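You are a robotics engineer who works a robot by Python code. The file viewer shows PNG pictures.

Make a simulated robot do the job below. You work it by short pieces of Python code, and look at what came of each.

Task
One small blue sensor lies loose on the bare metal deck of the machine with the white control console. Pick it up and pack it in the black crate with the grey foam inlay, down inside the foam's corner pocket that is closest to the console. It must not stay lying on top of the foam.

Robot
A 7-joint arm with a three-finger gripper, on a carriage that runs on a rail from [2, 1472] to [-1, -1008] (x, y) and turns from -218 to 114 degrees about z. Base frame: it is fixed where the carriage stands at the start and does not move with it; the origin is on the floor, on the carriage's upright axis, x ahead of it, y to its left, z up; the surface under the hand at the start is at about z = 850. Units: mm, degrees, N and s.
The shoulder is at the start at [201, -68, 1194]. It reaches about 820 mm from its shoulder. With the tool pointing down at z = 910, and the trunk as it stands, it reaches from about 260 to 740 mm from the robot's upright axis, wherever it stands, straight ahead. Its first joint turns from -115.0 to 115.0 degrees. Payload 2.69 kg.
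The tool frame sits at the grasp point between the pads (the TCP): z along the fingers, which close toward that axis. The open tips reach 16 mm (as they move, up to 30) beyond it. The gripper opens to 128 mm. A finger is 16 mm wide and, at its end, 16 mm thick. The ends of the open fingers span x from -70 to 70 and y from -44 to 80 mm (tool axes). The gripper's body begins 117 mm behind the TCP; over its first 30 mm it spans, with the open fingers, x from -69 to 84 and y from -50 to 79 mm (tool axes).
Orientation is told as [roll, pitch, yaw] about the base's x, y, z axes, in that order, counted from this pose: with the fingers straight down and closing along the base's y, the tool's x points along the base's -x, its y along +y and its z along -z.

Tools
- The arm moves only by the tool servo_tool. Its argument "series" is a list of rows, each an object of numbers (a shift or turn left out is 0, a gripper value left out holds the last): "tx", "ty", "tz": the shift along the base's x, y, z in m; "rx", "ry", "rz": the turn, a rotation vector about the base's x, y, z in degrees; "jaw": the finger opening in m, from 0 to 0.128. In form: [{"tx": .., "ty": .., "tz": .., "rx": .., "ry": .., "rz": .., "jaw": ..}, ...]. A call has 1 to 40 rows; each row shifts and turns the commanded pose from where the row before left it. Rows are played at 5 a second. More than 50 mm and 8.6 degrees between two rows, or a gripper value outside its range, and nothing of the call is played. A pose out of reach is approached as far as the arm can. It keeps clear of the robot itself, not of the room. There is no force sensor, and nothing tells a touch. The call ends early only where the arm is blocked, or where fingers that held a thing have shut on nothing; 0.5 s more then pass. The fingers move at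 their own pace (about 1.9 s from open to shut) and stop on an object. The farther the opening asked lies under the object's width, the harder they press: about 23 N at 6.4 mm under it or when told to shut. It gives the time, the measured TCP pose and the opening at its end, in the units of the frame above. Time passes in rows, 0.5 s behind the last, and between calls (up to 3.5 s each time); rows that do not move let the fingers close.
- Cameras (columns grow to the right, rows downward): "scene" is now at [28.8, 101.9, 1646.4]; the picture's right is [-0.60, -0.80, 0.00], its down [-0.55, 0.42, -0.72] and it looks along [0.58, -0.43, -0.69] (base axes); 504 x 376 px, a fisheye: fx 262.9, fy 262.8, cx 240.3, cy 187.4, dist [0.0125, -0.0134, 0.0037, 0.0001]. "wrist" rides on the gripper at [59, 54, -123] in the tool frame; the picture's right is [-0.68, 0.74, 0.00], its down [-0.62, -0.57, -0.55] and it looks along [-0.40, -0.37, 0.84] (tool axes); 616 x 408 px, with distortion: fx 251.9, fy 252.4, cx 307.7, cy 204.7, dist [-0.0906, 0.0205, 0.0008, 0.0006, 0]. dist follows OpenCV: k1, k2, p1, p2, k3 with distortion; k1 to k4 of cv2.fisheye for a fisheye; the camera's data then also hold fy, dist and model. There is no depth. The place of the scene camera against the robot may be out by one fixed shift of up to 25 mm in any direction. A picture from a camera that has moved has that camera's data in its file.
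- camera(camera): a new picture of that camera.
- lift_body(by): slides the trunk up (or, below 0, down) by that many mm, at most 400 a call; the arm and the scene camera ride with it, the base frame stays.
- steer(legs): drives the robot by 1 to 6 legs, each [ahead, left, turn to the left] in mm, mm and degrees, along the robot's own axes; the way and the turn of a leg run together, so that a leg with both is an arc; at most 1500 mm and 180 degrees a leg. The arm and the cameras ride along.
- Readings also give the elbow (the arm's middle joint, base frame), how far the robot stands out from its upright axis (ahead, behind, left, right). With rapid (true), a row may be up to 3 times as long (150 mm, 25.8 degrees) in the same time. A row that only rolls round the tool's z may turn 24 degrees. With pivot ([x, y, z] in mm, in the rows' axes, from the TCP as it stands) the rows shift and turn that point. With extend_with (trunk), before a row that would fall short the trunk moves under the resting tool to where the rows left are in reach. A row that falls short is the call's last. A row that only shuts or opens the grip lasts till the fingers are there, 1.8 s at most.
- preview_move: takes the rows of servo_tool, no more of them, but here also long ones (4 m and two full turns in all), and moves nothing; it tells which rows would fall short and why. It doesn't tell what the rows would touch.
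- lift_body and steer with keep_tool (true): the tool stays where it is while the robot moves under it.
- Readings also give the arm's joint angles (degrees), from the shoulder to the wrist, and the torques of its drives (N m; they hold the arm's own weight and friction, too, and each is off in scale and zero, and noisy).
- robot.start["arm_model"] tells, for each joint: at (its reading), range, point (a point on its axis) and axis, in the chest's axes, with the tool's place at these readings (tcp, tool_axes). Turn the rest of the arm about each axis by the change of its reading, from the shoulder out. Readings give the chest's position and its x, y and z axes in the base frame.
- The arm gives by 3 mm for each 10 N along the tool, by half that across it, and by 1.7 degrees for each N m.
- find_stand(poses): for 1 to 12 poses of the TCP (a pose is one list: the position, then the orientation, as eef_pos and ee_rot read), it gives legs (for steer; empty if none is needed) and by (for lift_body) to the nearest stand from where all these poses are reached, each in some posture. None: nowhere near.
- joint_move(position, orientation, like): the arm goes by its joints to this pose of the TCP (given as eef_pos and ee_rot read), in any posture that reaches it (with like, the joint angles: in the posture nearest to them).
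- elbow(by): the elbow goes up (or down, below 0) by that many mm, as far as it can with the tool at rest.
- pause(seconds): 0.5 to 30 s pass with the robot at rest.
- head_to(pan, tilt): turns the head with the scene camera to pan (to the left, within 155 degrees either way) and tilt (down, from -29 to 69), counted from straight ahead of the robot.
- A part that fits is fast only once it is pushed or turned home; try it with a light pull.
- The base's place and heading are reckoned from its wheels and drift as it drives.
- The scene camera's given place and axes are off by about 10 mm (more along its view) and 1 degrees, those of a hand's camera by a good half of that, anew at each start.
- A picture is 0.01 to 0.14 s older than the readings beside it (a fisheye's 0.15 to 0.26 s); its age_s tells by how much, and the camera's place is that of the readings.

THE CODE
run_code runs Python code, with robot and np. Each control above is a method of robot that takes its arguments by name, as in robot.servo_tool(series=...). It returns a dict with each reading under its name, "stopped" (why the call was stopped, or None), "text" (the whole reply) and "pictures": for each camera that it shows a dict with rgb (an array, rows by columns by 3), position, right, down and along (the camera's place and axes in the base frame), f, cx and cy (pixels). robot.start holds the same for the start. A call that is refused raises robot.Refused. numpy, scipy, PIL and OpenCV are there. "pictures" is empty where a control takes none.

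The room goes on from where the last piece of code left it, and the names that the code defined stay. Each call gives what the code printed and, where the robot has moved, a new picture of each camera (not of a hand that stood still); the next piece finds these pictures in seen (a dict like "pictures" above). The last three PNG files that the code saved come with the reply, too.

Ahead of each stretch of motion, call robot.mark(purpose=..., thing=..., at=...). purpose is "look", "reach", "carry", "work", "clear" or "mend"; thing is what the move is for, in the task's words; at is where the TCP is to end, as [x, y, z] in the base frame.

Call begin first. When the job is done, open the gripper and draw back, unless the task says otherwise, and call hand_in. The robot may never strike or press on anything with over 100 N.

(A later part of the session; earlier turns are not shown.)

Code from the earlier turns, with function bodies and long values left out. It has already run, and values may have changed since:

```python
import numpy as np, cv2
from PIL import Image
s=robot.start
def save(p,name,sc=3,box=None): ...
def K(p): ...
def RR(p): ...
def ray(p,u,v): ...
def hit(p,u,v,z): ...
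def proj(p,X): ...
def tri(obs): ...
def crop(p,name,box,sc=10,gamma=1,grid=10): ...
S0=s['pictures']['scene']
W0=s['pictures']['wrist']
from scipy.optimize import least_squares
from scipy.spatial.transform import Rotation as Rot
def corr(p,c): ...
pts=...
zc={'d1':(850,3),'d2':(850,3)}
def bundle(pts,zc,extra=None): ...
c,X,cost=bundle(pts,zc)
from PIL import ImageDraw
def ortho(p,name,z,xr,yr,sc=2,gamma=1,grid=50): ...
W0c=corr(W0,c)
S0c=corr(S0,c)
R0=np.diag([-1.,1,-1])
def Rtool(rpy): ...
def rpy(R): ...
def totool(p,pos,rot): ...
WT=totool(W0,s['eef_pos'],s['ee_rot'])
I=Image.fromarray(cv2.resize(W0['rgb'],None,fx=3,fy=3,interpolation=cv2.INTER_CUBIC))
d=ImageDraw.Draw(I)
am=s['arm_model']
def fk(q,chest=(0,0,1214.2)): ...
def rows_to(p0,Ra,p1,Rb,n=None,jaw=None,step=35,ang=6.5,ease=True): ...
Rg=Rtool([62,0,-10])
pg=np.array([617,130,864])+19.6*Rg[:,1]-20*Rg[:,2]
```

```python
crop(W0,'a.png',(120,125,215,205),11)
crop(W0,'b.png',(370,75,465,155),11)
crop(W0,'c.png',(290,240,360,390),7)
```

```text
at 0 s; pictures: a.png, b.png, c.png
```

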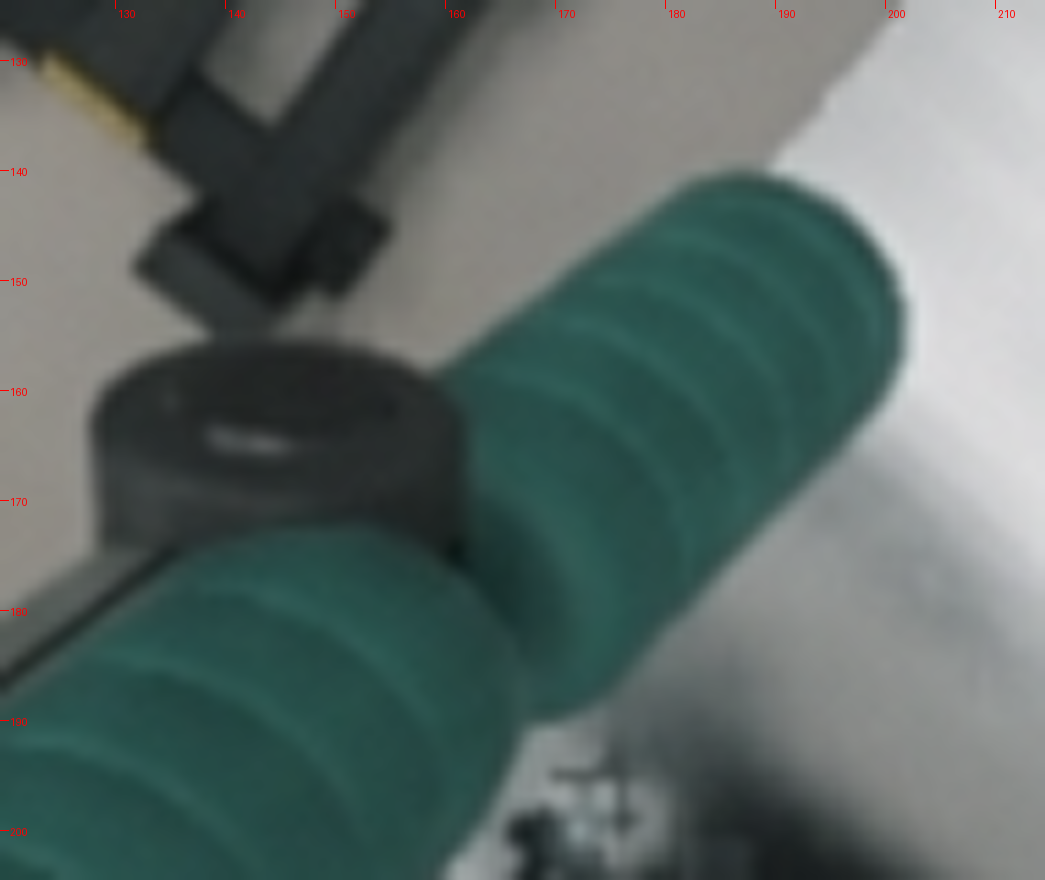

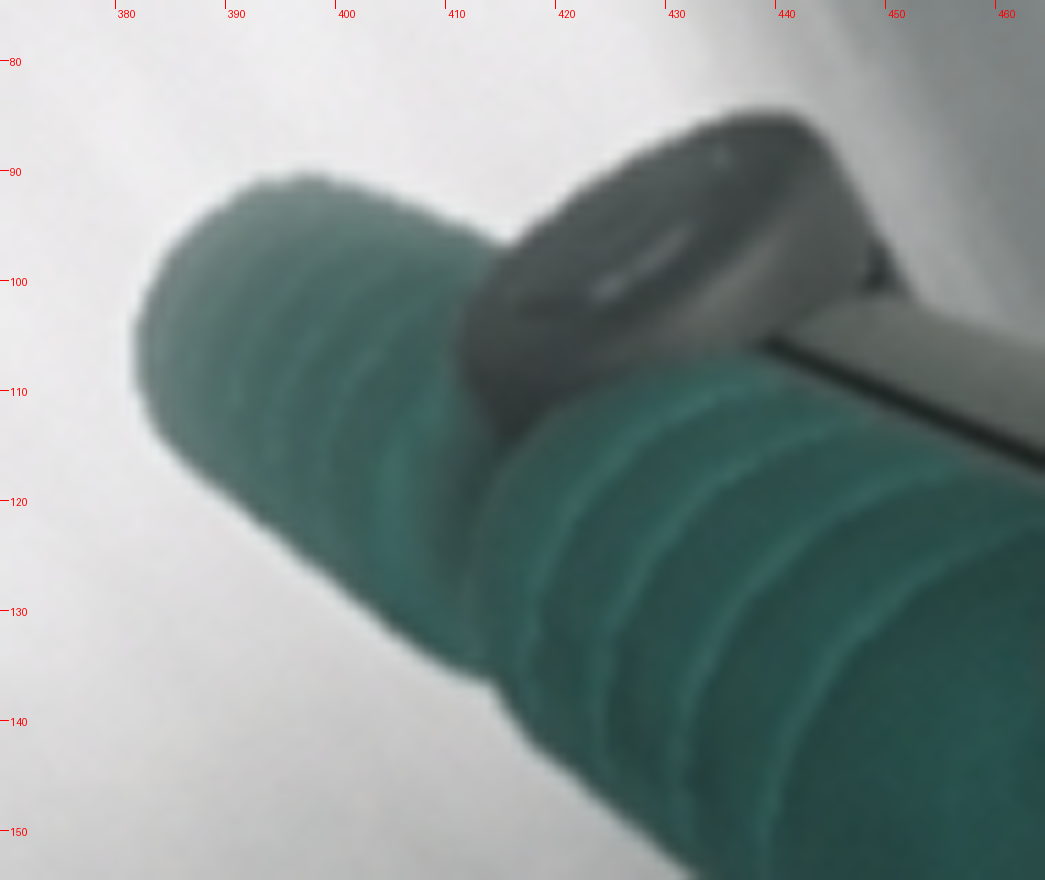

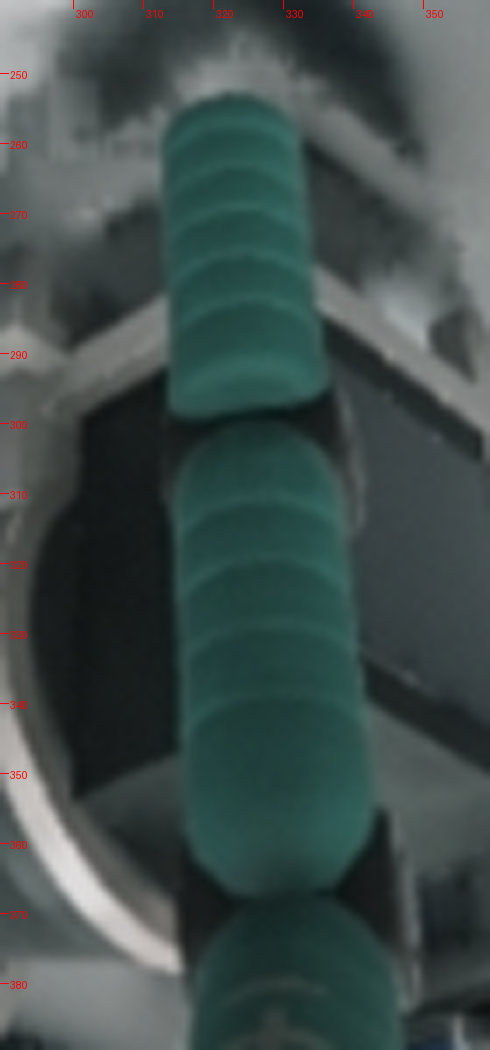

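```python
def cp(L,x0,y0,sc): return [(x0+X/sc-.5,y0+Y/sc-.5) for X,Y in L]
out0={330:cp([(445,367),(560,280),(680,188),(740,170),(800,182),(860,220),(895,270),(907,325),(890,390),(780,510),(680,615),(610,695),(540,722)],120,125,11),
90:cp([(500,243),(400,200),(310,175),(240,190),(170,250),(135,340),(155,435),(250,520),(350,595),(430,660)],370,75,11),
210:cp([(168,390),(165,270),(162,150),(180,110),(232,93),(280,105),(301,140),(315,265),(328,375)],290,240,7)}
ts=np.arange(80,260,.5)
def padres(Wt,out,rc,ztip,ln=32,rad=8,cr=4):
    r=[]
    for a,L in out.items():
        C=np.array([rc*np.cos(np.radians(a)),rc*np.sin(np.radians(a)),ztip-ln/2])
        for u,v in L:
            o,d=ray(Wt,u,v);P=o+ts[:,None]*d-C
            q=np.c_[np.hypot(P[:,0],P[:,1])-(rad-cr),np.abs(P[:,2])-(ln/2-cr)]
            r.append((np.linalg.norm(np.maximum(q,0),axis=1)+np.minimum(q.max(1),0)-cr).min())
    return np.array(r)
for sig in (.4,5):
    def f(x): return np.r_[padres(corr(WT,np.r_[np.zeros(6),x[:6]]),out0,72,16,x[6],x[7],x[8])/.3,x[:3]/6,x[3:6]/sig]
    o=least_squares(f,[0,0,0,0,0,0,32,8,4.],diff_step=None);print(np.round(o.x,2).tolist(),o.cost,corr(WT,np.r_[np.zeros(6),o.x[:6]])['position']);print(o.fun*.3)
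```

```text
[5.3, 7.15, -3.7, 0.36, 0.13, 0.17, 36.59, 7.79, 2.12] 7.448798231686524 [  53.9   54.3 -130.3]
[ 0.1 -0.1 -0.2 -0.1 -0.1  0.   0.  -0.   0.1 -0.1 -0.3 -0.1  0.1  0.1
 -0.2 -0.3 -0.1 -0.1  0.1  0.3  0.1 -0.4 -0.4  0.2  0.2  0.1  0.1 -0.1
  0.2  0.2  0.2  0.2  0.3  0.4 -0.2  0.3  0.1  0.1]
[4.64, 8.57, -4.73, 0.63, 0.35, 0.24, 39.13, 7.81, 3.61] 6.455440803259854 [  53.9   53.4 -132. ]
[ 0.1 -0.1 -0.2 -0.  -0.1 -0.  -0.  -0.   0.1 -0.1 -0.3 -0.1  0.   0.
 -0.1 -0.2 -0.1 -0.1  0.   0.3  0.1 -0.3 -0.2  0.3  0.2  0.1  0.2 -0.1
  0.3  0.3  0.1  0.1  0.2  0.4 -0.2  0.   0.   0. ]
at 0 s; pictures: none, as the robot has not moved
```

```python
cw=np.array([5.3,7.15,-3.7,.36,.13,.17]);c[6:]=cw
print(hit(corr(W0,c),490.5,40.5,872))
R1=Rtool([42,0,-7]);p1=np.array([580,55,995.])
robot.mark(purpose='reach',thing='small blue sensor',at=[618,122,891])
r1=robot.servo_tool(series=rows_to(s['eef_pos'],R0,p1,R1,jaw=82))
print(r1['text'],r1['pictures'].keys())
```

```text
[624.8 144.  872. ]
time: 3.3
eef_pos: [579.1, 55.7, 994.0]
ee_rot: [42.0, 0.2, -6.9]
grip_width: 82.1
joint angles: [11.2, 5.2, 44.0, 110.3, 41.3, 60.3, -73.1]
joint torques: [0.29, 0.03, -14.03, -2.56, 0.73, 1.15, -0.01]
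elbow: [432.3, -93.0, 1395.7]
joints allow a turn about the tool's z of: [240.0, -100.0]
trunk travel left (down, up): [-831.0, 159.0]
robot x, y, heading: [-0.5, -1.0, 0.0]
stands out: [640.0, 219.0, 1682.0, 1219.0]
chest position: [0.1, 0.2, 1214.2]
chest axes: [[1.0, 0.0, 0.0], [0.0, 1.0, 0.0], [0.0, 0.0, 1.0]]
head pan, tilt: [-37.0, 43.8] dict_keys([])
at 3 s; pictures: scene, wrist
```

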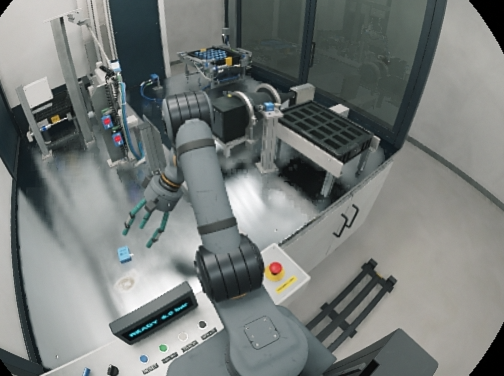

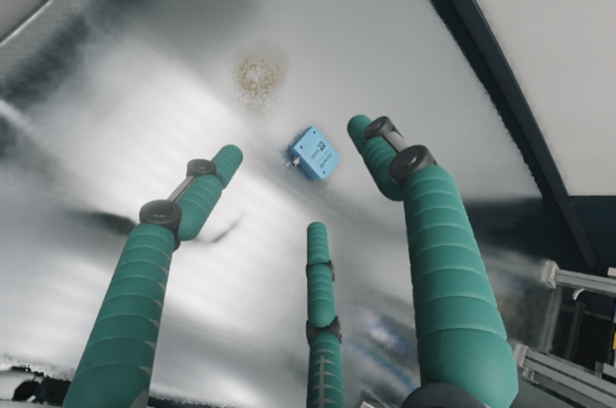

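```python
S1=seen['scene'];W1=seen['wrist']
crop(W1,'a.png',(275,115,350,190),14)
crop(S1,'b.png',(100,80,300,280),6)
print(totool(W1,r1['eef_pos'],r1['ee_rot'])['position'])
ortho(corr(W1,c),'c.png',872,(570,680),(80,190),8,1,10)
```

```text
[  59.2   53.5 -122.6]
at 3 s; pictures: a.png, b.png, c.png
```

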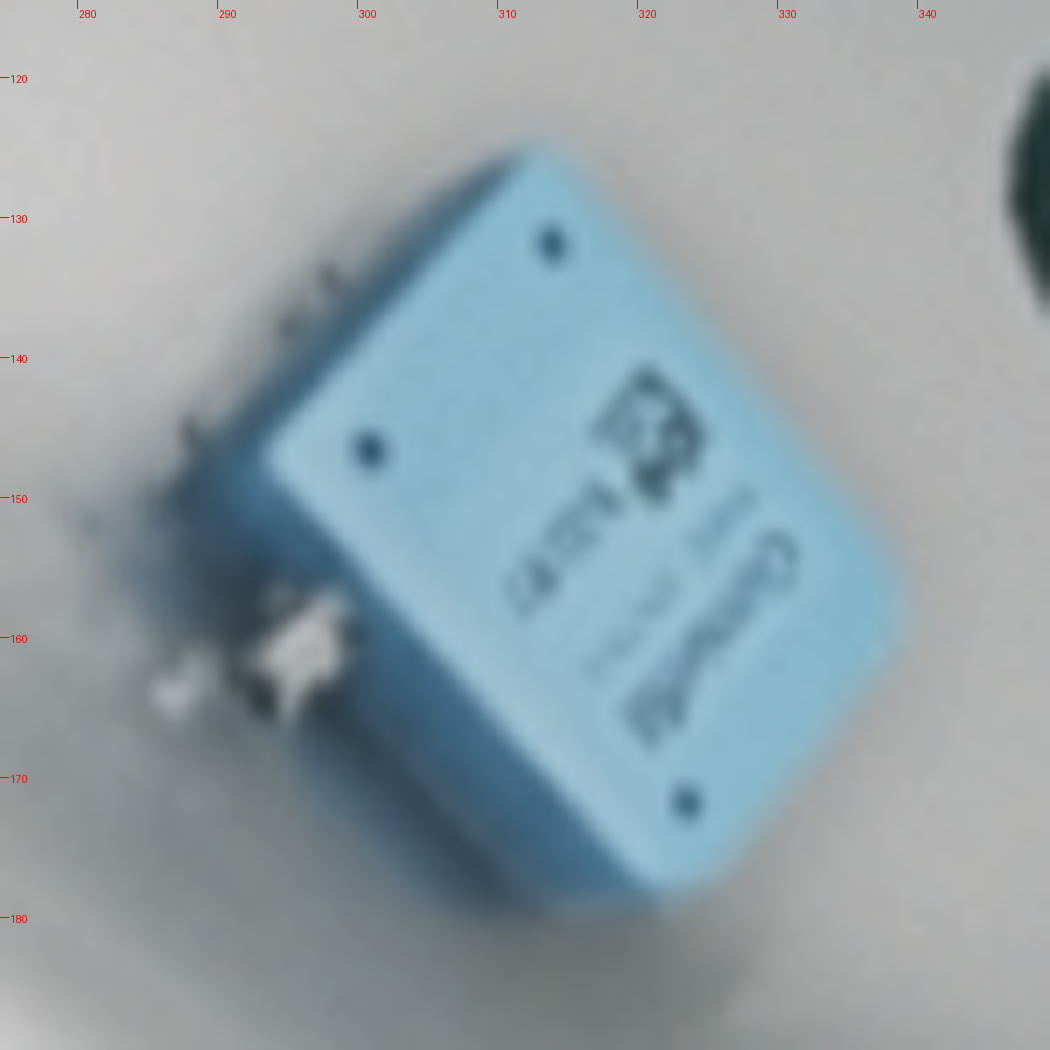

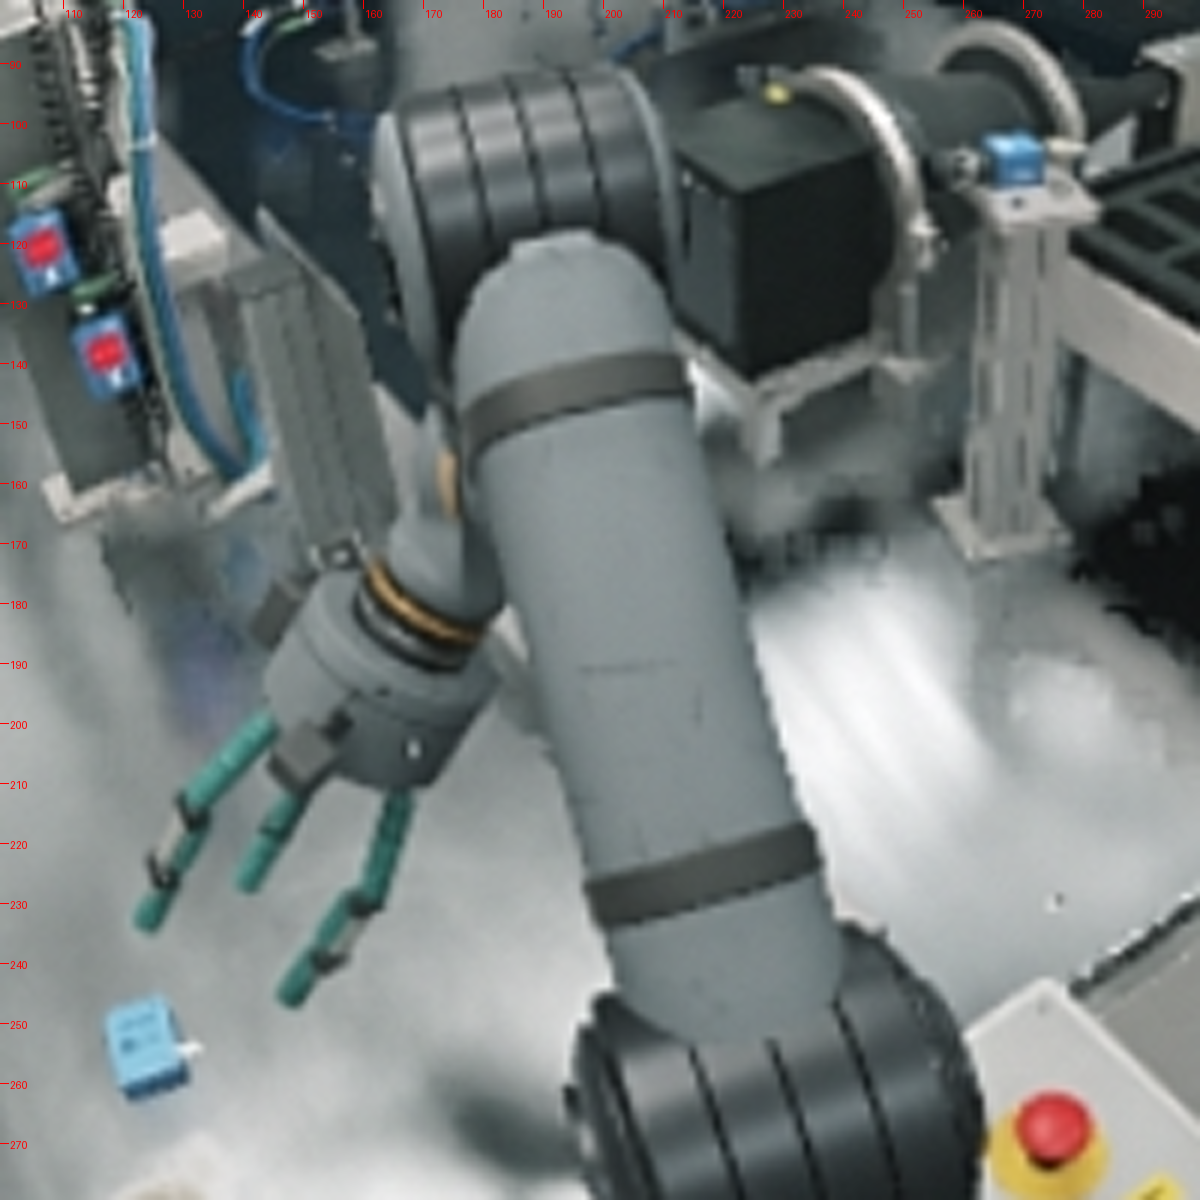

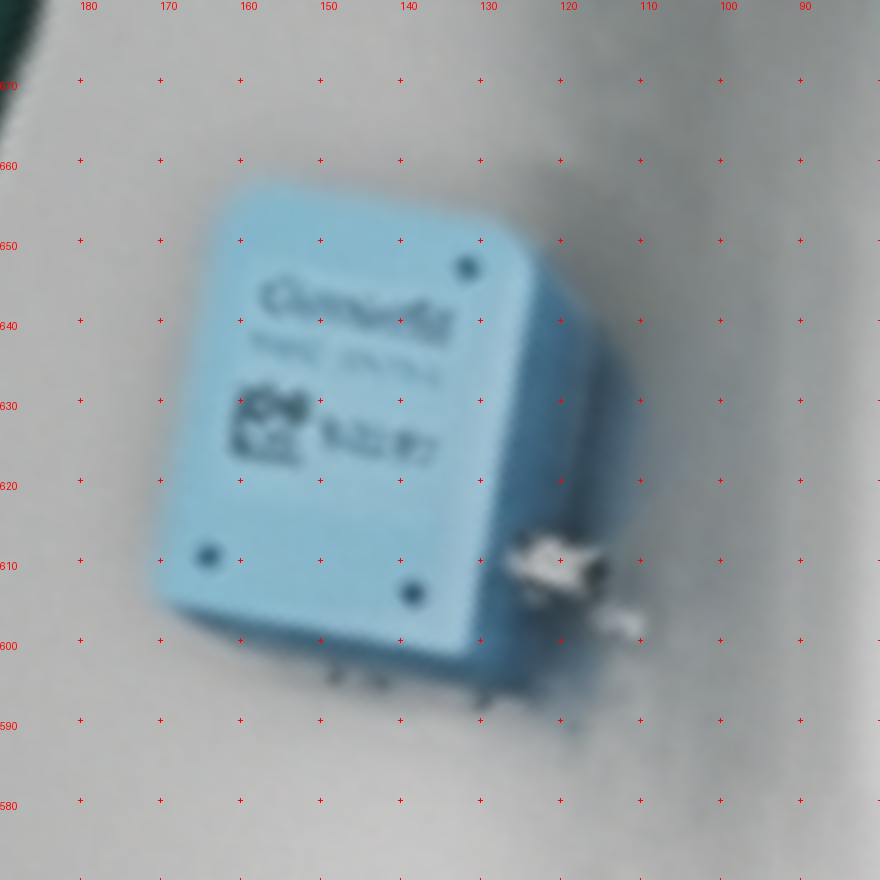

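```python
pts['h1']=[(W0,495.9,26.3),(W1,313.8,131.9)];pts['h2']=[(W0,482.5,34.4),(W1,300.9,146.6)];pts['h3']=[(W0,487.8,55.3),(W1,323.5,171.8)]
pts['qr']=[(W0,495.5,37.4),(W1,320.9,145.5),(S0,120.8,253.7)]
pts['postscrew']=[(W0,247.7,337),(S1,269.2,113.3)]
pts['postb1']=[(W0,268,234),(S1,262.5,172)]
pts['estop']=[(W0,618/3-.5,75/3-.5),(S1,275.3,267.2)]
pts['cs']=[(W0,664/3-.5,245/3-.5),(S1,273.3,247.3)]
for k in('sA','sB','sC','sD','blk1','blk2','brk'):pts.pop(k,None)
WTn=dict(WT);WTn['position']=np.array([59.3,53.7,-123.])
def extra(X,c):
    z=X['p00a'][2]
    return np.r_[padres(corr(WTn,c),out0,72,16,36,7.8,2.5)/.6,[(X[k][2]-z)/1 for k in X if k[0]=='p' and k[1] in '03'],[(X[k][2]-X['qr'][2])/.2 for k in('h1','h2','h3')]]
def bundle(pts,zc,extra=None,c0=None,Xi0={}):
    names=list(pts)
    X0=np.array([Xi0[n] if n in Xi0 else tri([(corr(p,c0),u,v) for p,u,v in pts[n]])[0] for n in names])
    def f(x):
        c=x[:12];X=x[12:].reshape(-1,3);r=list(c/np.array([15,15,15,.7,.7,.7,6,6,7,.45,.45,.45]))
        cache={}
        for n,Xi in zip(names,X):
            for p,u,v in pts[n]:
                if id(p) not in cache: cache[id(p)]=corr(p,c)
                r+=list((proj(cache[id(p)],Xi)[0]-[u,v])/(.25 if n[0]=='h' else .5))
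            if n in zc: r.append((Xi[2]-zc[n][0])/zc[n][1])
        if extra: r+=list(extra(dict(zip(names,X)),c))
        return np.array(r)
    o=least_squares(f,np.r_[c0,X0.ravel()],loss='soft_l1',f_scale=2,x_scale='jac',max_nfev=40)
    return o.x[:12],dict(zip(names,o.x[12:].reshape(-1,3))),o.cost
c,X,cost=bundle(pts,{'d1':(850,5),'d2':(850,5)},extra,c,{k:hit(corr(W1,c),*pts[k][1][1:],870) for k in('h1','h2','h3','qr')})
print(np.round(c,2).tolist(),cost)
for n in X: print(n,X[n])
crop(W1,'a.png',(180,100,400,290),6)
```

```text
[-9.13, -12.12, -11.8, -0.6, 0.31, 0.04, 3.5, 7.39, -4.43, 0.47, 0.33, 0.25] 18.606990066484222
d1 [399.1 -67.7 849.7]
d2 [ 399.5 -369.   848.8]
cc [ 170.9 -307.2  881.6]
rs [ 428.5 -651.  1030.1]
p00a [ 439.7 -711.1 1048.8]
p00b [ 508.  -711.4 1048.5]
p00c [ 509.3 -748.7 1048.5]
p00d [ 440.  -747.3 1048.9]
p33a [ 687.  -891.6 1049.2]
p33b [ 756.4 -892.  1048.8]
p33c [ 759.4 -929.2 1048.7]
p33d [ 689.9 -928.7 1049.1]
railtop [ 373.7 -672.  1038.1]
cratefar [ 789.8 -965.3 1057.9]
railend [   -9.1 -1188.8   -14.2]
h1 [610.2 165.4 869.5]
h2 [605.6 139.6 869.5]
h3 [646.8 132.7 869.5]
qr [627.  157.6 869.5]
postscrew [ 691.6 -568.2 1135.5]
postb1 [ 660.7 -519.9  865.7]
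estop [ 258.1 -228.6  918.7]
cs [ 328.9 -289.2  888.7]
at 3 s; pictures: a.png
```

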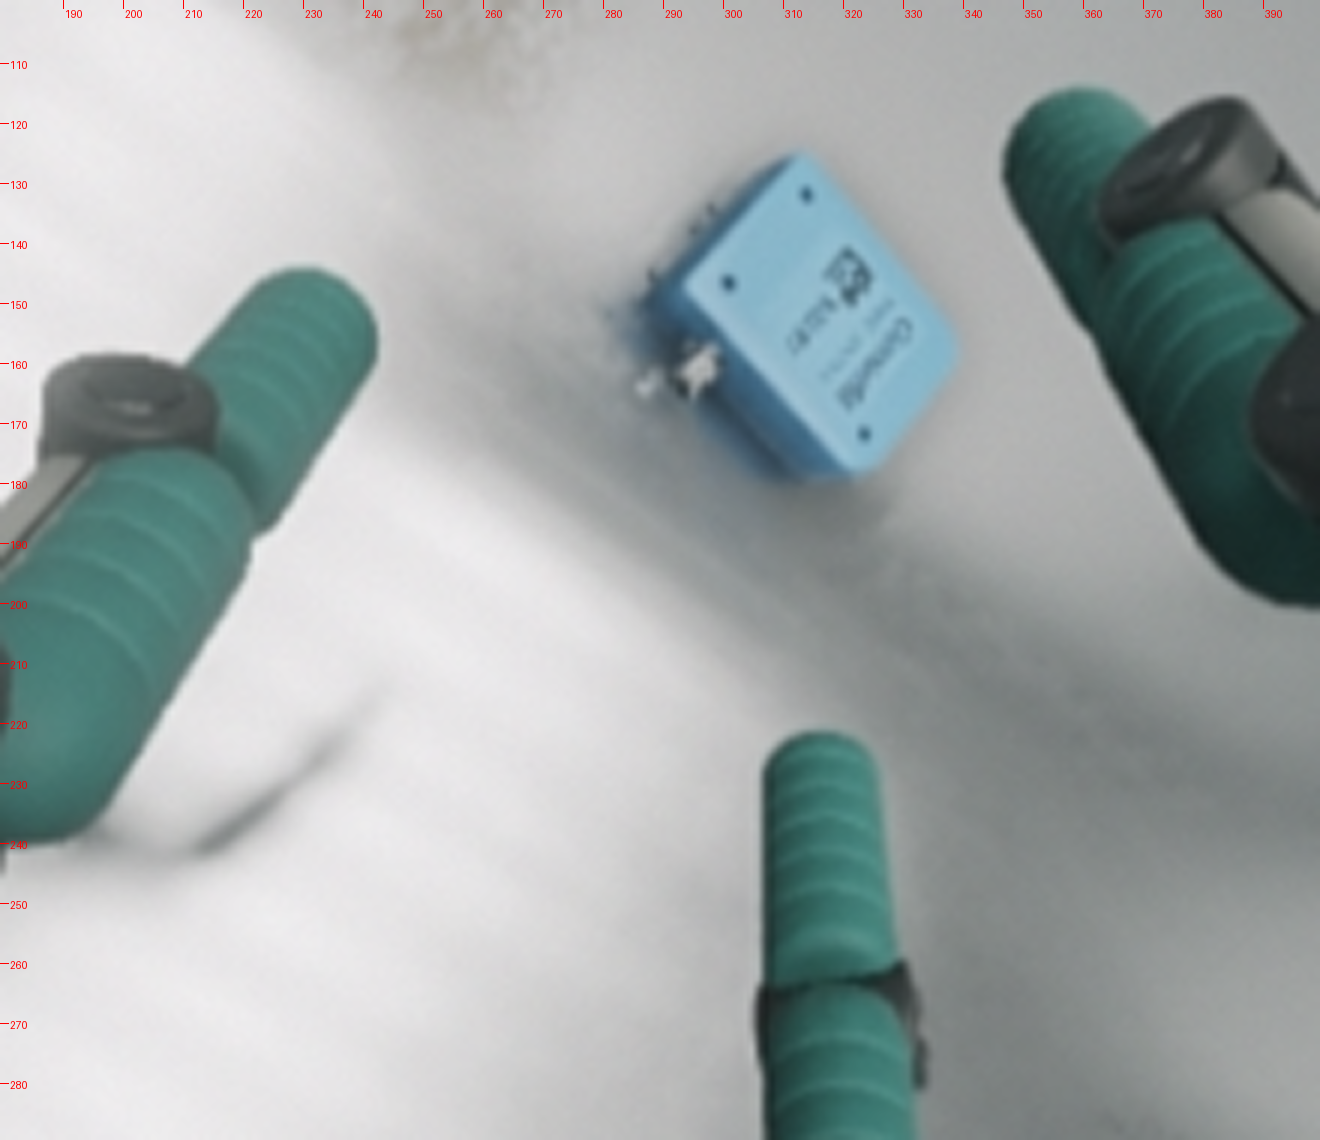

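```python
out1={330:cp([(190,360),(230,315),(270,279),(305,266),(345,280),(372,313),(378,345),(360,392),(320,455),(280,518)],180,100,6),
90:cp([(1148,120),(1120,96),(1080,87),(1035,105),(1008,140),(1004,175),(1025,228),(1060,290)],180,100,6),
210:cp([(763,950),(762,860),(762,780),(780,747),(820,730),(858,741),(877,775),(886,860),(895,945)],180,100,6)}
o=least_squares(lambda x:padres(corr(WTn,c),out1,x[0],x[1],36,7.8,2.5),[49,27.]);print(o.x,o.fun)
W1c=corr(W1,c)
for n,uv in dict(A=(292.8,147),B=(313.3,123.5),C=(341.5,158),D=(322.5,180.5)).items():print(n,hit(W1c,*uv,869.5))
print('bottom edge at 850',hit(W1c,301,169,850),hit(W1c,309,177.5,850),hit(W1c,287,151,850))
# pocket reach
for yb in (-500,-700):
  Rp=Rtool([-14,0,180]);print(Rp)
print(robot.find_stand(poses=[[474,-755,1080,-14,0,180],[474,-755,1200,-14,0,180]])['text'])
```

```text
[49.  27.3] [ 0.  -0.3 -0.6  0.   0.1  0.1  0.1  0.1 -0.4 -0.5  0.  -0.1 -0.1 -0.2
  0.  -0.   0.  -0.4 -0.2 -0.1 -0.1 -0.2  0.1  0.1 -0.3 -0.3 -0.3]
A [597.5 132.8 869.5]
B [604.4 173.6 869.5]
C [660.1 163.4 869.5]
D [651.1 122.8 869.5]
bottom edge at 850 [626.9 125.4 850. ] [642.1 122.8 850. ] [599.7 132.8 850. ]
[[ 1.  -0.   0. ]
 [-0.  -1.   0.2]
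 [ 0.  -0.2 -1. ]]
[[ 1.  -0.   0. ]
 [-0.  -1.   0.2]
 [ 0.  -0.2 -1. ]]
legs: [[-0.6, -526.2, 0.0]]
by: 100.0
at 3 s; pictures: scene, wrist
```

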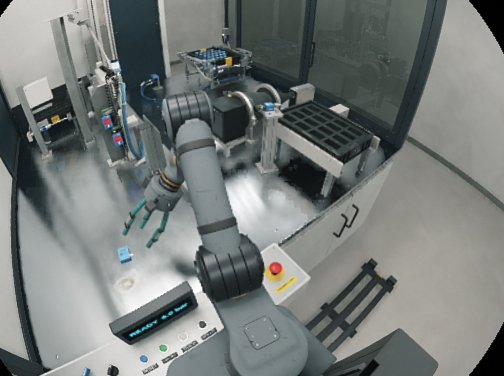

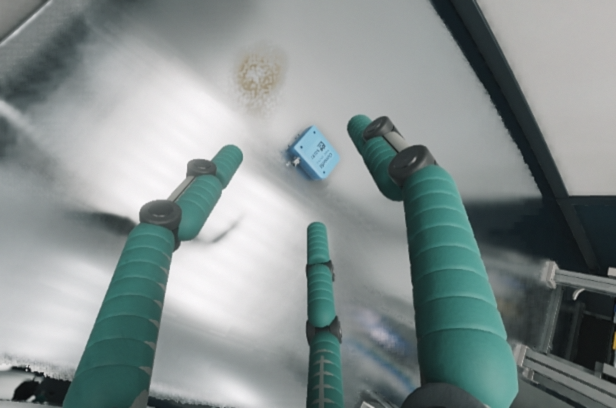

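```python
W0c=corr(W0,c);S0c=corr(S0,c)
I=Image.fromarray(cv2.resize(S0['rgb'][120:260,130:250],None,fx=8,fy=8,interpolation=cv2.INTER_CUBIC));d=ImageDraw.Draw(I)
for z,col in ((850,'red'),(875,'green'),(900,'blue'),(925,'yellow')):
    for u,v in [(885,245),(975,350),(1075,465),(1250,670),(830,325),(1050,555),(1220,740),(1355,885)]:
        P=hit(W0c,u/3-.5,v/3-.5,z);a,b=(proj(S0c,P)[0]+.5-[130,120])*8;d.ellipse([a-3,b-3,a+3,b+3],fill=col)
        if z==875:print(P)
I.save('a.png')
yaw=-10.3;wv=np.array([-np.sin(np.radians(yaw)),np.cos(np.radians(yaw)),0])
Rg=Rtool([69,0,yaw]);P=np.array([624.5,127.3,861.5])+16*wv
pg=P-Rg@[0,-20.5,29.1];ppre=pg-32*wv+[0,0,26]
print(pg,ppre,'wrist',pg-280*Rg[:,2])
print(robot.preview_move(series=rows_to(r1['eef_pos'],R1,ppre,Rg)+rows_to(ppre,Rg,pg,Rg))['text'])
```

```text
[ 428.4 -187.3  875. ]
[ 521.  -188.7  875. ]
[ 638.  -188.6  875. ]
[ 906.8 -187.1  875. ]
[ 439.5 -251.1  875. ]
[ 686.8 -250.5  875. ]
[ 963.  -251.8  875. ]
[1281.4 -249.7  875. ]
[623.8 123.5 891.1] [618.1  92.1 917.1] wrist [ 577.1 -133.6  991.4]
every row is in reach
at 3 s; pictures: scene, wrist, a.png
```

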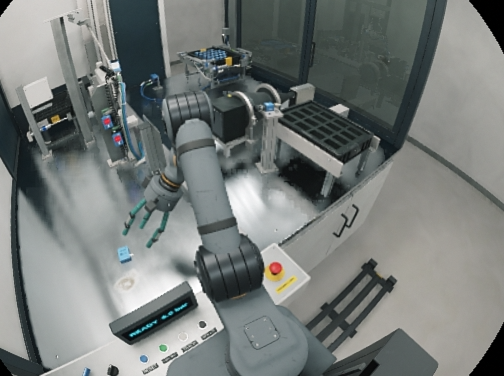

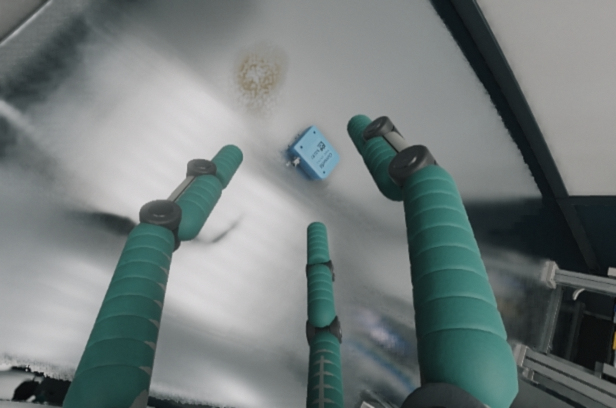

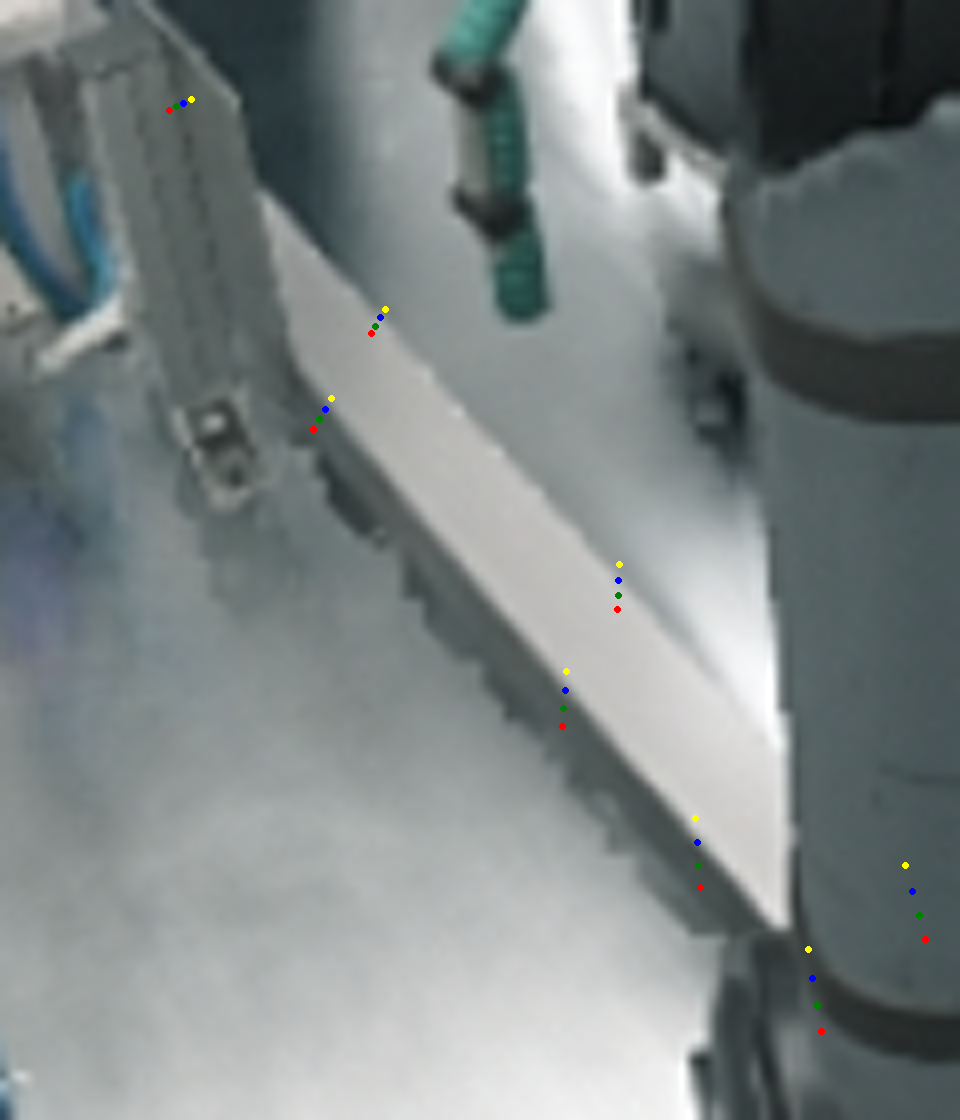

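```python
Rg=Rtool([67,0,yaw]);pg=P-Rg@[0,-20.5,29.1];ppre=pg-30*wv+[0,0,24]
robot.mark(purpose='reach',thing='small blue sensor',at=[float(v) for v in pg])
r2=robot.servo_tool(series=rows_to(p1,R1,ppre,Rg,step=22))
print(ppre,r2['text'])
```

```text
[618.6  95.1 915.7] time: 5.2
eef_pos: [618.5, 94.9, 916.6]
ee_rot: [66.9, -0.2, -10.2]
grip_width: 82.1
joint angles: [13.7, 4.8, 77.2, 88.6, 52.6, 82.5, -99.0]
joint torques: [-0.11, 0.69, -15.72, -1.78, 0.57, 1.53, 0.01]
elbow: [486.4, -126.4, 1244.1]
joints allow a turn about the tool's z of: [270.0, -70.0]
trunk travel left (down, up): [-831.0, 159.0]
robot x, y, heading: [-0.5, -1.0, 0.0]
stands out: [674.0, 219.0, 1682.0, 1219.0]
chest position: [-0.0, 0.2, 1214.2]
chest axes: [[1.0, 0.0, 0.0001], [0.0, 1.0, 0.0], [-0.0001, 0.0, 1.0]]
head pan, tilt: [-37.0, 43.8]
at 5 s; pictures: scene, wrist
```

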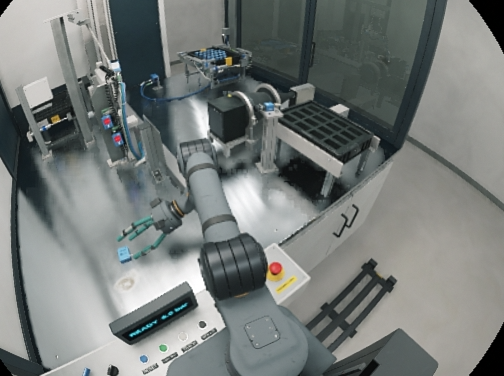

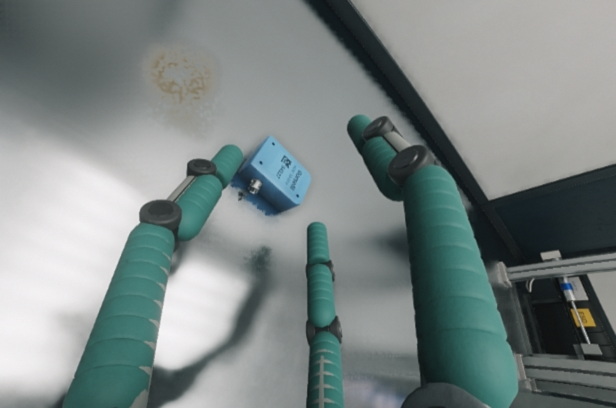

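```python
S2=seen['scene'];W2=seen['wrist']
crop(W2,'a.png',(222,125,322,225),11)
def darkc(p,uv,r=3):
    g=p['rgb'].astype(float)[...,1]
    u,v=np.round(uv).astype(int)
    sub=g[v-4:v+5,u-4:u+5];sub=cv2.GaussianBlur(g,(0,0),1)[v-3:v+4,u-3:u+4]-cv2.GaussianBlur(g,(0,0),2.5)[v-3:v+4,u-3:u+4]
    j,i=np.unravel_index(sub.argmin(),sub.shape);u+=i-3;v+=j-3
    s_=g[v-2:v+3,u-2:u+3];w=np.maximum(np.percentile(s_,70)-s_,0);yy,xx=np.mgrid[-2:3,-2:3]
    return u+(w*xx).sum()/w.sum(),v+(w*yy).sum()/w.sum()
for k in('h1','h2','h3'):
    pr=proj(corr(W2,c),X[k])[0];print(k,pr,darkc(W2,pr),darkc(W1,pts[k][1][1:]),darkc(W0,pts[k][0][1:]))
print(totool(W2,r2['eef_pos'],r2['ee_rot'])['position'],totool(W2,ppre,[67,0,yaw])['position'])
```

```text
h1 [272.5 144.9] (np.float64(272.8892988929889), np.float64(143.4520295202952)) (np.float64(313.9940828402367), np.float64(131.99704142011834)) (np.float64(492.6103434662456), np.float64(23.04303197789183))
h2 [260.4 163.7] (np.float64(260.45581395348836), np.float64(162.28217054263567)) (np.float64(300.9832375478927), np.float64(146.72749042145594)) (np.float64(478.56501403180545), np.float64(30.76800748362956))
h3 [296.5 196.1] (np.float64(297.0609662576687), np.float64(195.39302147239263)) (np.float64(323.6156351791531), np.float64(171.89576547231272)) (np.float64(487.874251497006), np.float64(55.58682634730539))
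[  61.3   54.7 -122.2] [  61.6   55.4 -122.7]
at 5 s; pictures: a.png
```

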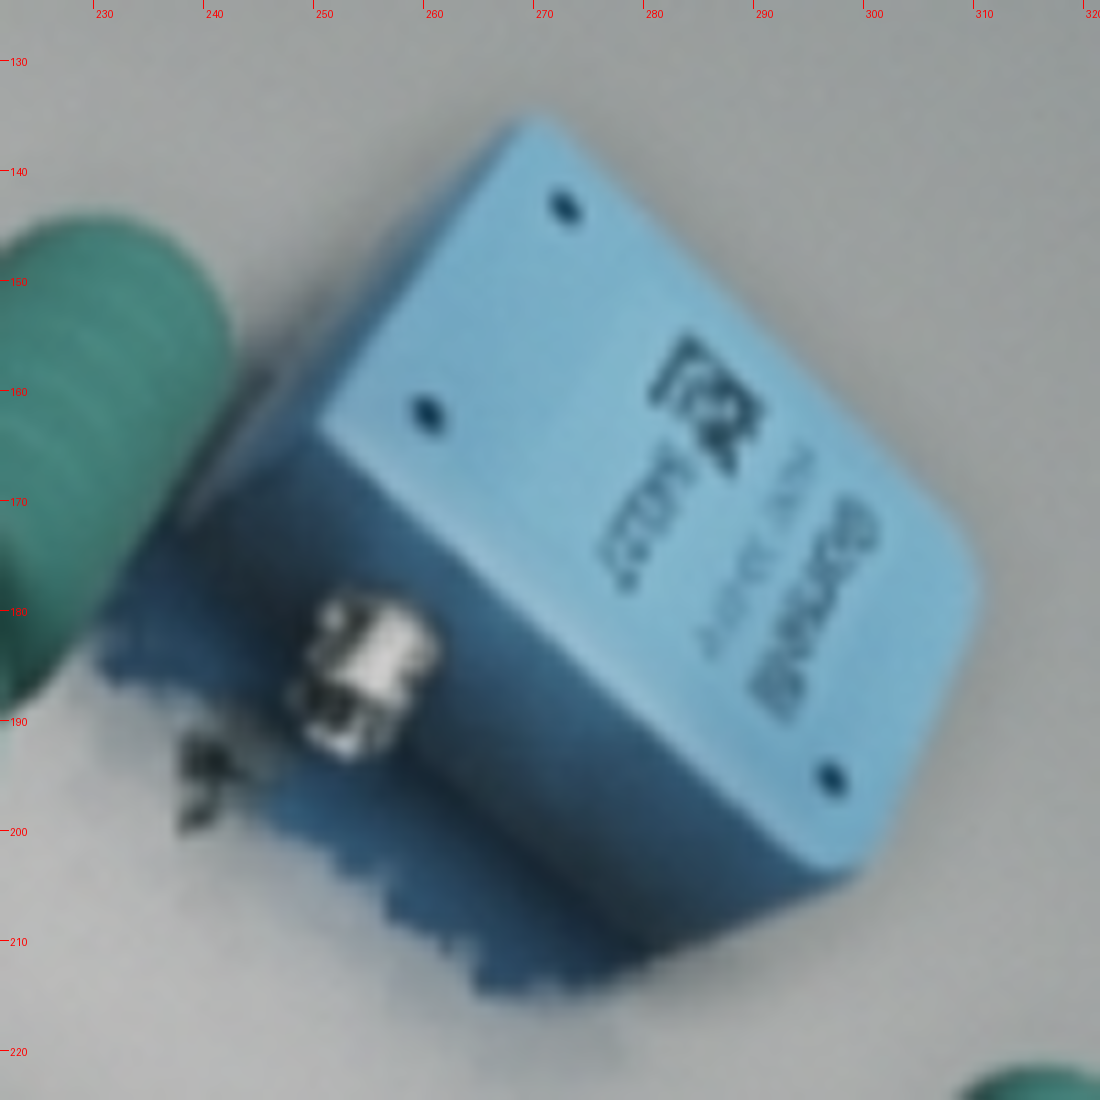

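```python
def camAt(p,pos,R):
    t=corr(WTn,c);q=dict(p);q['position']=R@t['position']+np.array(pos)
    for k in('right','down','along'):q[k]=R@t[k]
    return q
A2=camAt(W2,ppre,Rg);A1=camAt(W1,p1,R1)
h2={'h1':(272.9,143.45),'h2':(260.45,162.3),'h3':(297.06,195.4)};h1={'h1':(314,132),'h2':(301,146.7),'h3':(323.6,171.9)}
for k in h2: print(k,tri([(A2,*h2[k]),(A1,*h1[k]),(W0c,*pts[k][0][1:])]),tri([(corr(W2,c),*h2[k]),(corr(W1,c),*h1[k]),(W0c,*pts[k][0][1:])]),hit(A2,*h2[k],869.5))
for n,uv in dict(A=(250,163.3),B=(269.3,133),C=(313,175),D=(298,206.5)).items():print(n,hit(A2,*uv,869.5),hit(corr(W2,c),*uv,869.5))
print('bottom',hit(A2,270,203,850),hit(A2,245,183,850))
def boxlines(C,R,h):
    V=[C+R@(np.array(h)*[a,b,d]) for a in(-1,1) for b in(-1,1) for d in(-1,1)]
    return [(V[i],V[j]) for i in range(8) for j in range(i) if bin(i^j).count('1')==1]
def overlay(p,name,box,sc,lines,gamma=1):
    crop(p,name,box,sc,gamma);I=Image.open(name);d=ImageDraw.Draw(I)
    for col,L in lines:
        for a,b in L:
            uv=(proj(p,np.linspace(a,b,6))+.5-box[:2])*sc;d.line([tuple(x) for x in uv],fill=col)
    I.save(name)
Rs=Rot.from_euler('z',yaw,degrees=True).as_matrix()
overlay(A2,'a.png',(222,125,322,225),11,[('red',boxlines(np.array([628.3,148.1,859.7]),Rs,[27.5,20.8,9.8]))],.7)
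```

```text
h1 (array([611.9, 166.6, 867.3]), [0.1, 1.0, 1.1]) (array([608.8, 163.4, 873. ]), [0.3, 0.5, 0.2]) [611.  164.4 869.5]
h2 (array([607.5, 140.9, 866.4]), [0.2, 0.9, 0.7]) (array([604.3, 137.9, 872.8]), [0.4, 0.4, 0.1]) [606.1 138.2 869.5]
h3 (array([649.3, 133.7, 866.5]), [0.3, 0.9, 1.1]) (array([645.7, 131.5, 871.9]), [0.2, 0.1, 0.1]) [647.4 130.8 869.5]
A [598.4 131.3 869.5] [597.4 133.8 869.5]
B [604.6 172.2 869.5] [603.6 175.  869.5]
C [660.3 163.1 869.5] [660.1 166.4 869.5]
D [650.8 121.3 869.5] [650.6 124.  869.5]
bottom [634.7 123.  850. ] [607.3 127.1 850. ]
at 5 s; pictures: a.png
```

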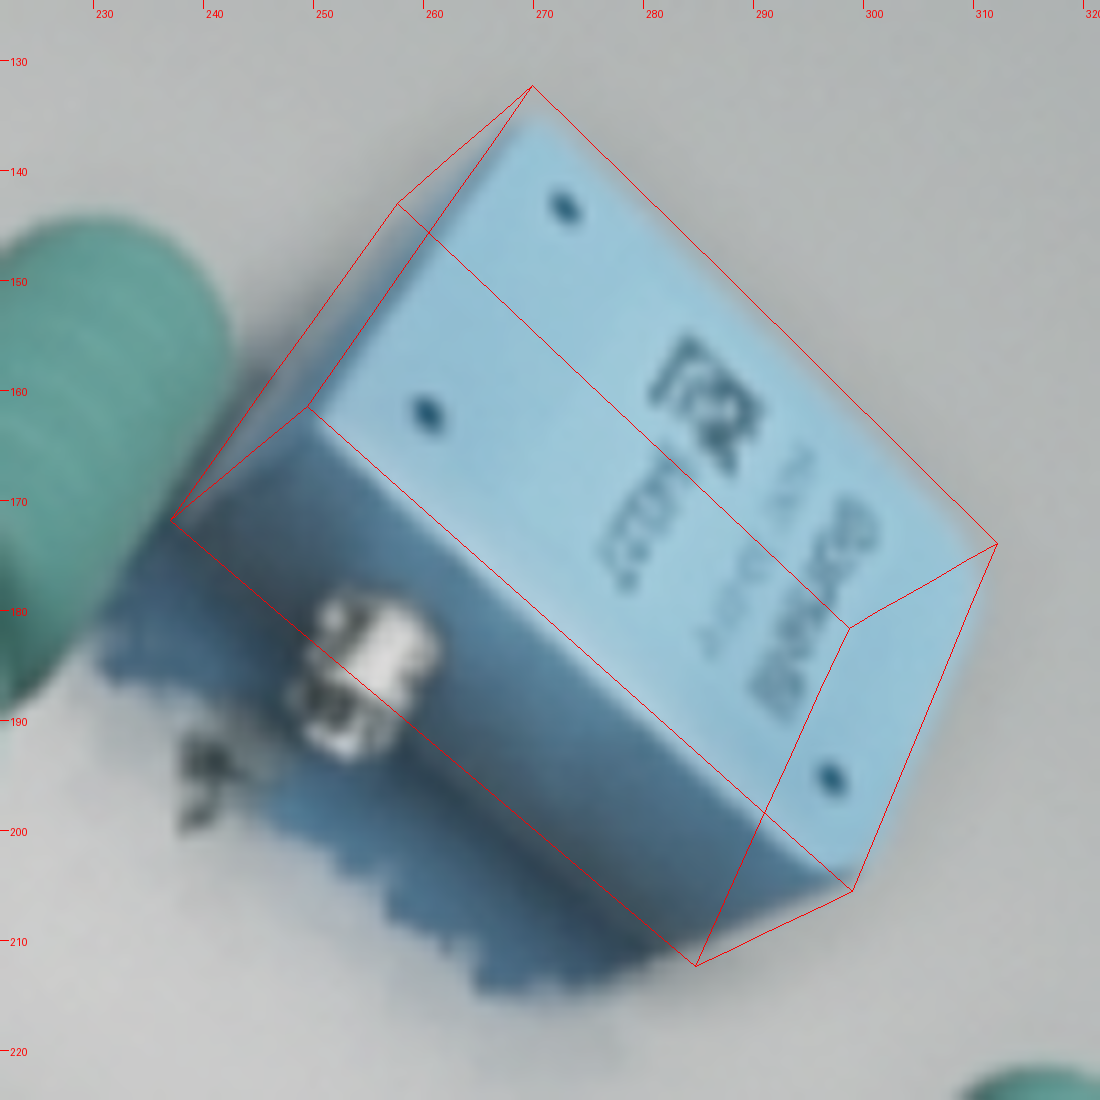

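```python
pg2=pg+[0.4,-0.5,2.0]
r3=robot.servo_tool(series=rows_to(ppre,Rg,pg2,Rg,n=5,jaw=77))
print(pg2,r3['text'])
```

```text
[624.4 124.1 893.7] time: 6.6
eef_pos: [624.4, 125.3, 894.0]
ee_rot: [67.1, 0.1, -10.2]
grip_width: 76.8
joint angles: [11.0, 4.2, 81.5, 85.1, 56.3, 81.5, -99.0]
joint torques: [-0.42, 0.37, -15.82, -1.73, 0.56, 1.54, 0.05]
elbow: [493.4, -105.6, 1220.3]
joints allow a turn about the tool's z of: [270.0, -70.0]
trunk travel left (down, up): [-831.0, 159.0]
robot x, y, heading: [-0.5, -1.0, 0.0]
stands out: [678.0, 219.0, 1682.0, 1219.0]
chest position: [0.1, 0.3, 1214.2]
chest axes: [[1.0, 0.0, 0.0], [0.0, 1.0, -0.0001], [0.0, 0.0001, 1.0]]
head pan, tilt: [-37.0, 43.8]
at 7 s; pictures: scene, wrist
```

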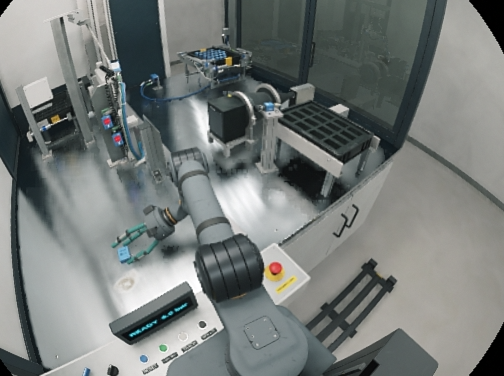

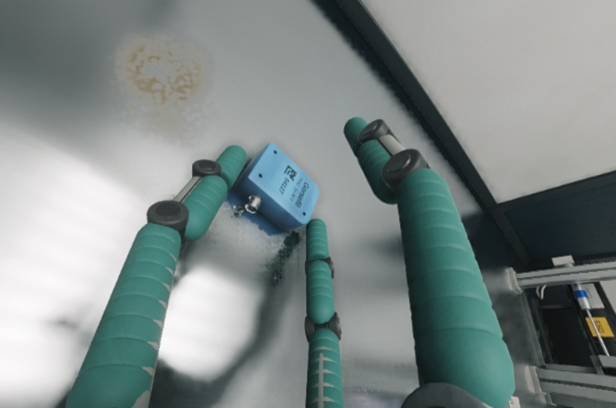

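```python
S3=seen['scene'];W3=seen['wrist'];A3=camAt(W3,pg2,Rg)
h3={}
for k in h2:
    pr=proj(A3,X[k])[0];h3[k]=darkc(W3,pr);print(k,pr,np.array(h3[k]),tri([(A2,*h2[k]),(A1,*h1[k]),(A3,*h3[k])]),tri([(corr(W2,c),*h2[k]),(corr(W1,c),*h1[k]),(corr(W3,c),*h3[k])]),hit(A3,*h3[k],869.5))
def padlines(pos,R,op):
    rc=op/2+8;zt=-40+np.sqrt(70**2-(rc-30)**2);L=[]
    for a in(90,210,330):
        C=np.array([rc*np.cos(np.radians(a)),rc*np.sin(np.radians(a)),zt])
        L.append((pos+R@C,pos+R@(C-[0,0,36])))
        ring=[pos+R@(C+[8*np.cos(t),8*np.sin(t),-2]) for t in np.linspace(0,2*np.pi,13)]
        L+=list(zip(ring[:-1],ring[1:]))
    return L
overlay(A3,'a.png',(210,125,350,265),8,[('red',boxlines(np.array([628.3,148.1,859.7]),Rs,[27.5,20.8,9.8])),('yellow',padlines(pg2,Rg,77)),('blue',padlines(pg2-[0,0,2],Rg,66))],.7)
```

```text
h1 [274.6 149.9] [274.8 151.7] (array([612.3, 166.6, 867.2]), [0.4, 0.7, 0.4]) (array([609.1, 163.8, 872.4]), [0.4, 0.4, 0.3]) [610.8 164.  869.5]
h2 [260.3 173.2] [260.  175.2] (array([607.7, 140.8, 866.3]), [0.4, 0.7, 0.5]) (array([604.6, 138.5, 871.6]), [0.4, 0.5, 0.3]) [605.9 137.9 869.5]
h3 [303.6 210.7] [303.7 213.3] (array([650.6, 134.2, 865.2]), [0.4, 0.3, 0.2]) (array([645.9, 131.6, 871.5]), [0.3, 0.1, 0.4]) [647.3 130.7 869.5]
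at 7 s; pictures: a.png
```

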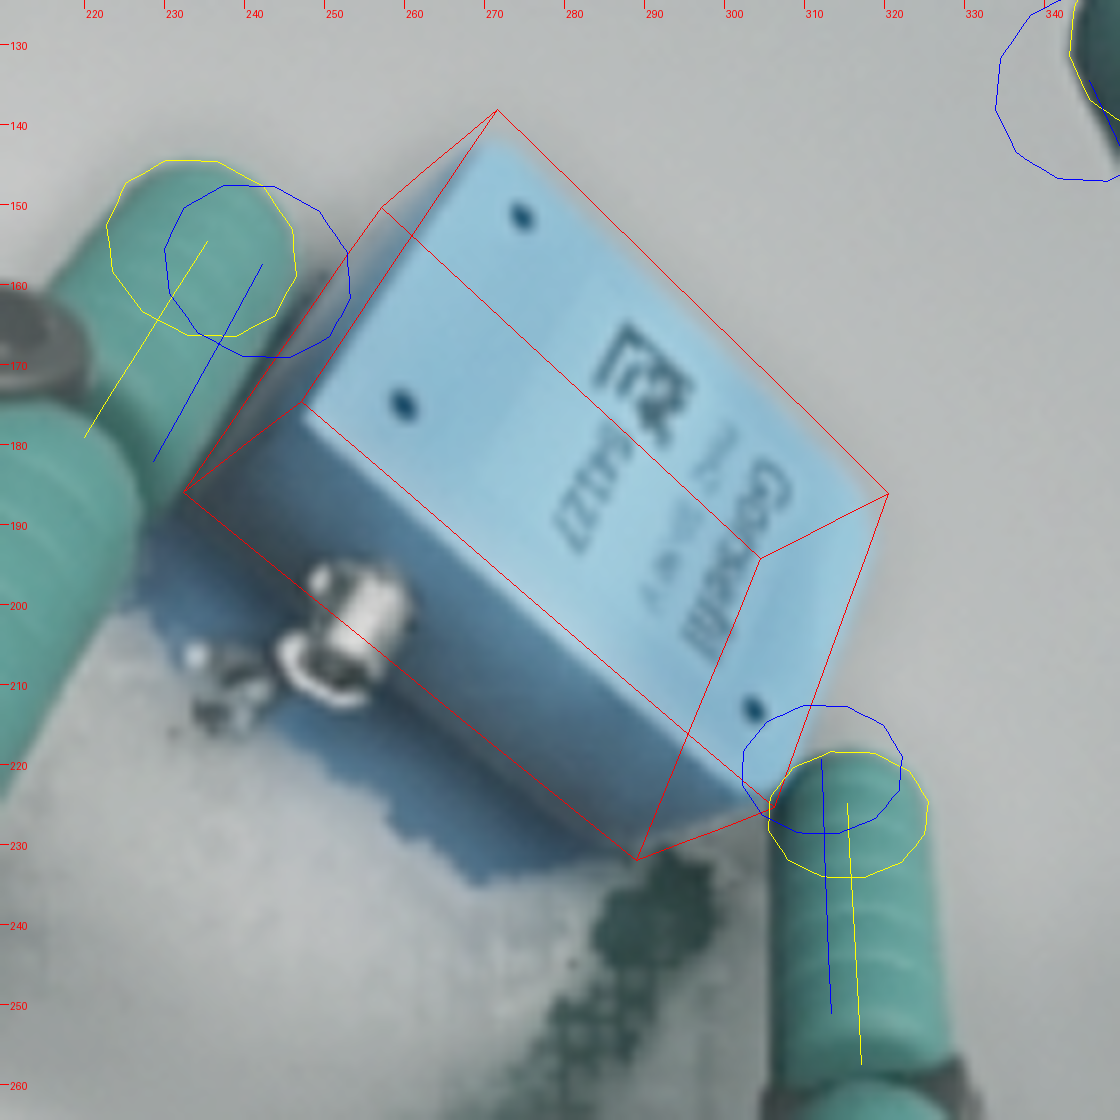

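```python
def mirror(L,z): return [(np.array([a[0],a[1],2*z-a[2]]),np.array([b[0],b[1],2*z-b[2]])) for a,b in L]
overlay(A3,'a.png',(255,205,335,295),12,[(col,mirror(padlines(pg2,Rg,77),z)) for z,col in((846,'red'),(850,'yellow'),(854,'cyan'))],.8)
overlay(A2,'b.png',(230,215,310,305),12,[(col,mirror(padlines(ppre,Rg,82),z)) for z,col in((846,'red'),(850,'yellow'),(854,'cyan'))],.8)
```

```text
at 7 s; pictures: a.png, b.png
```

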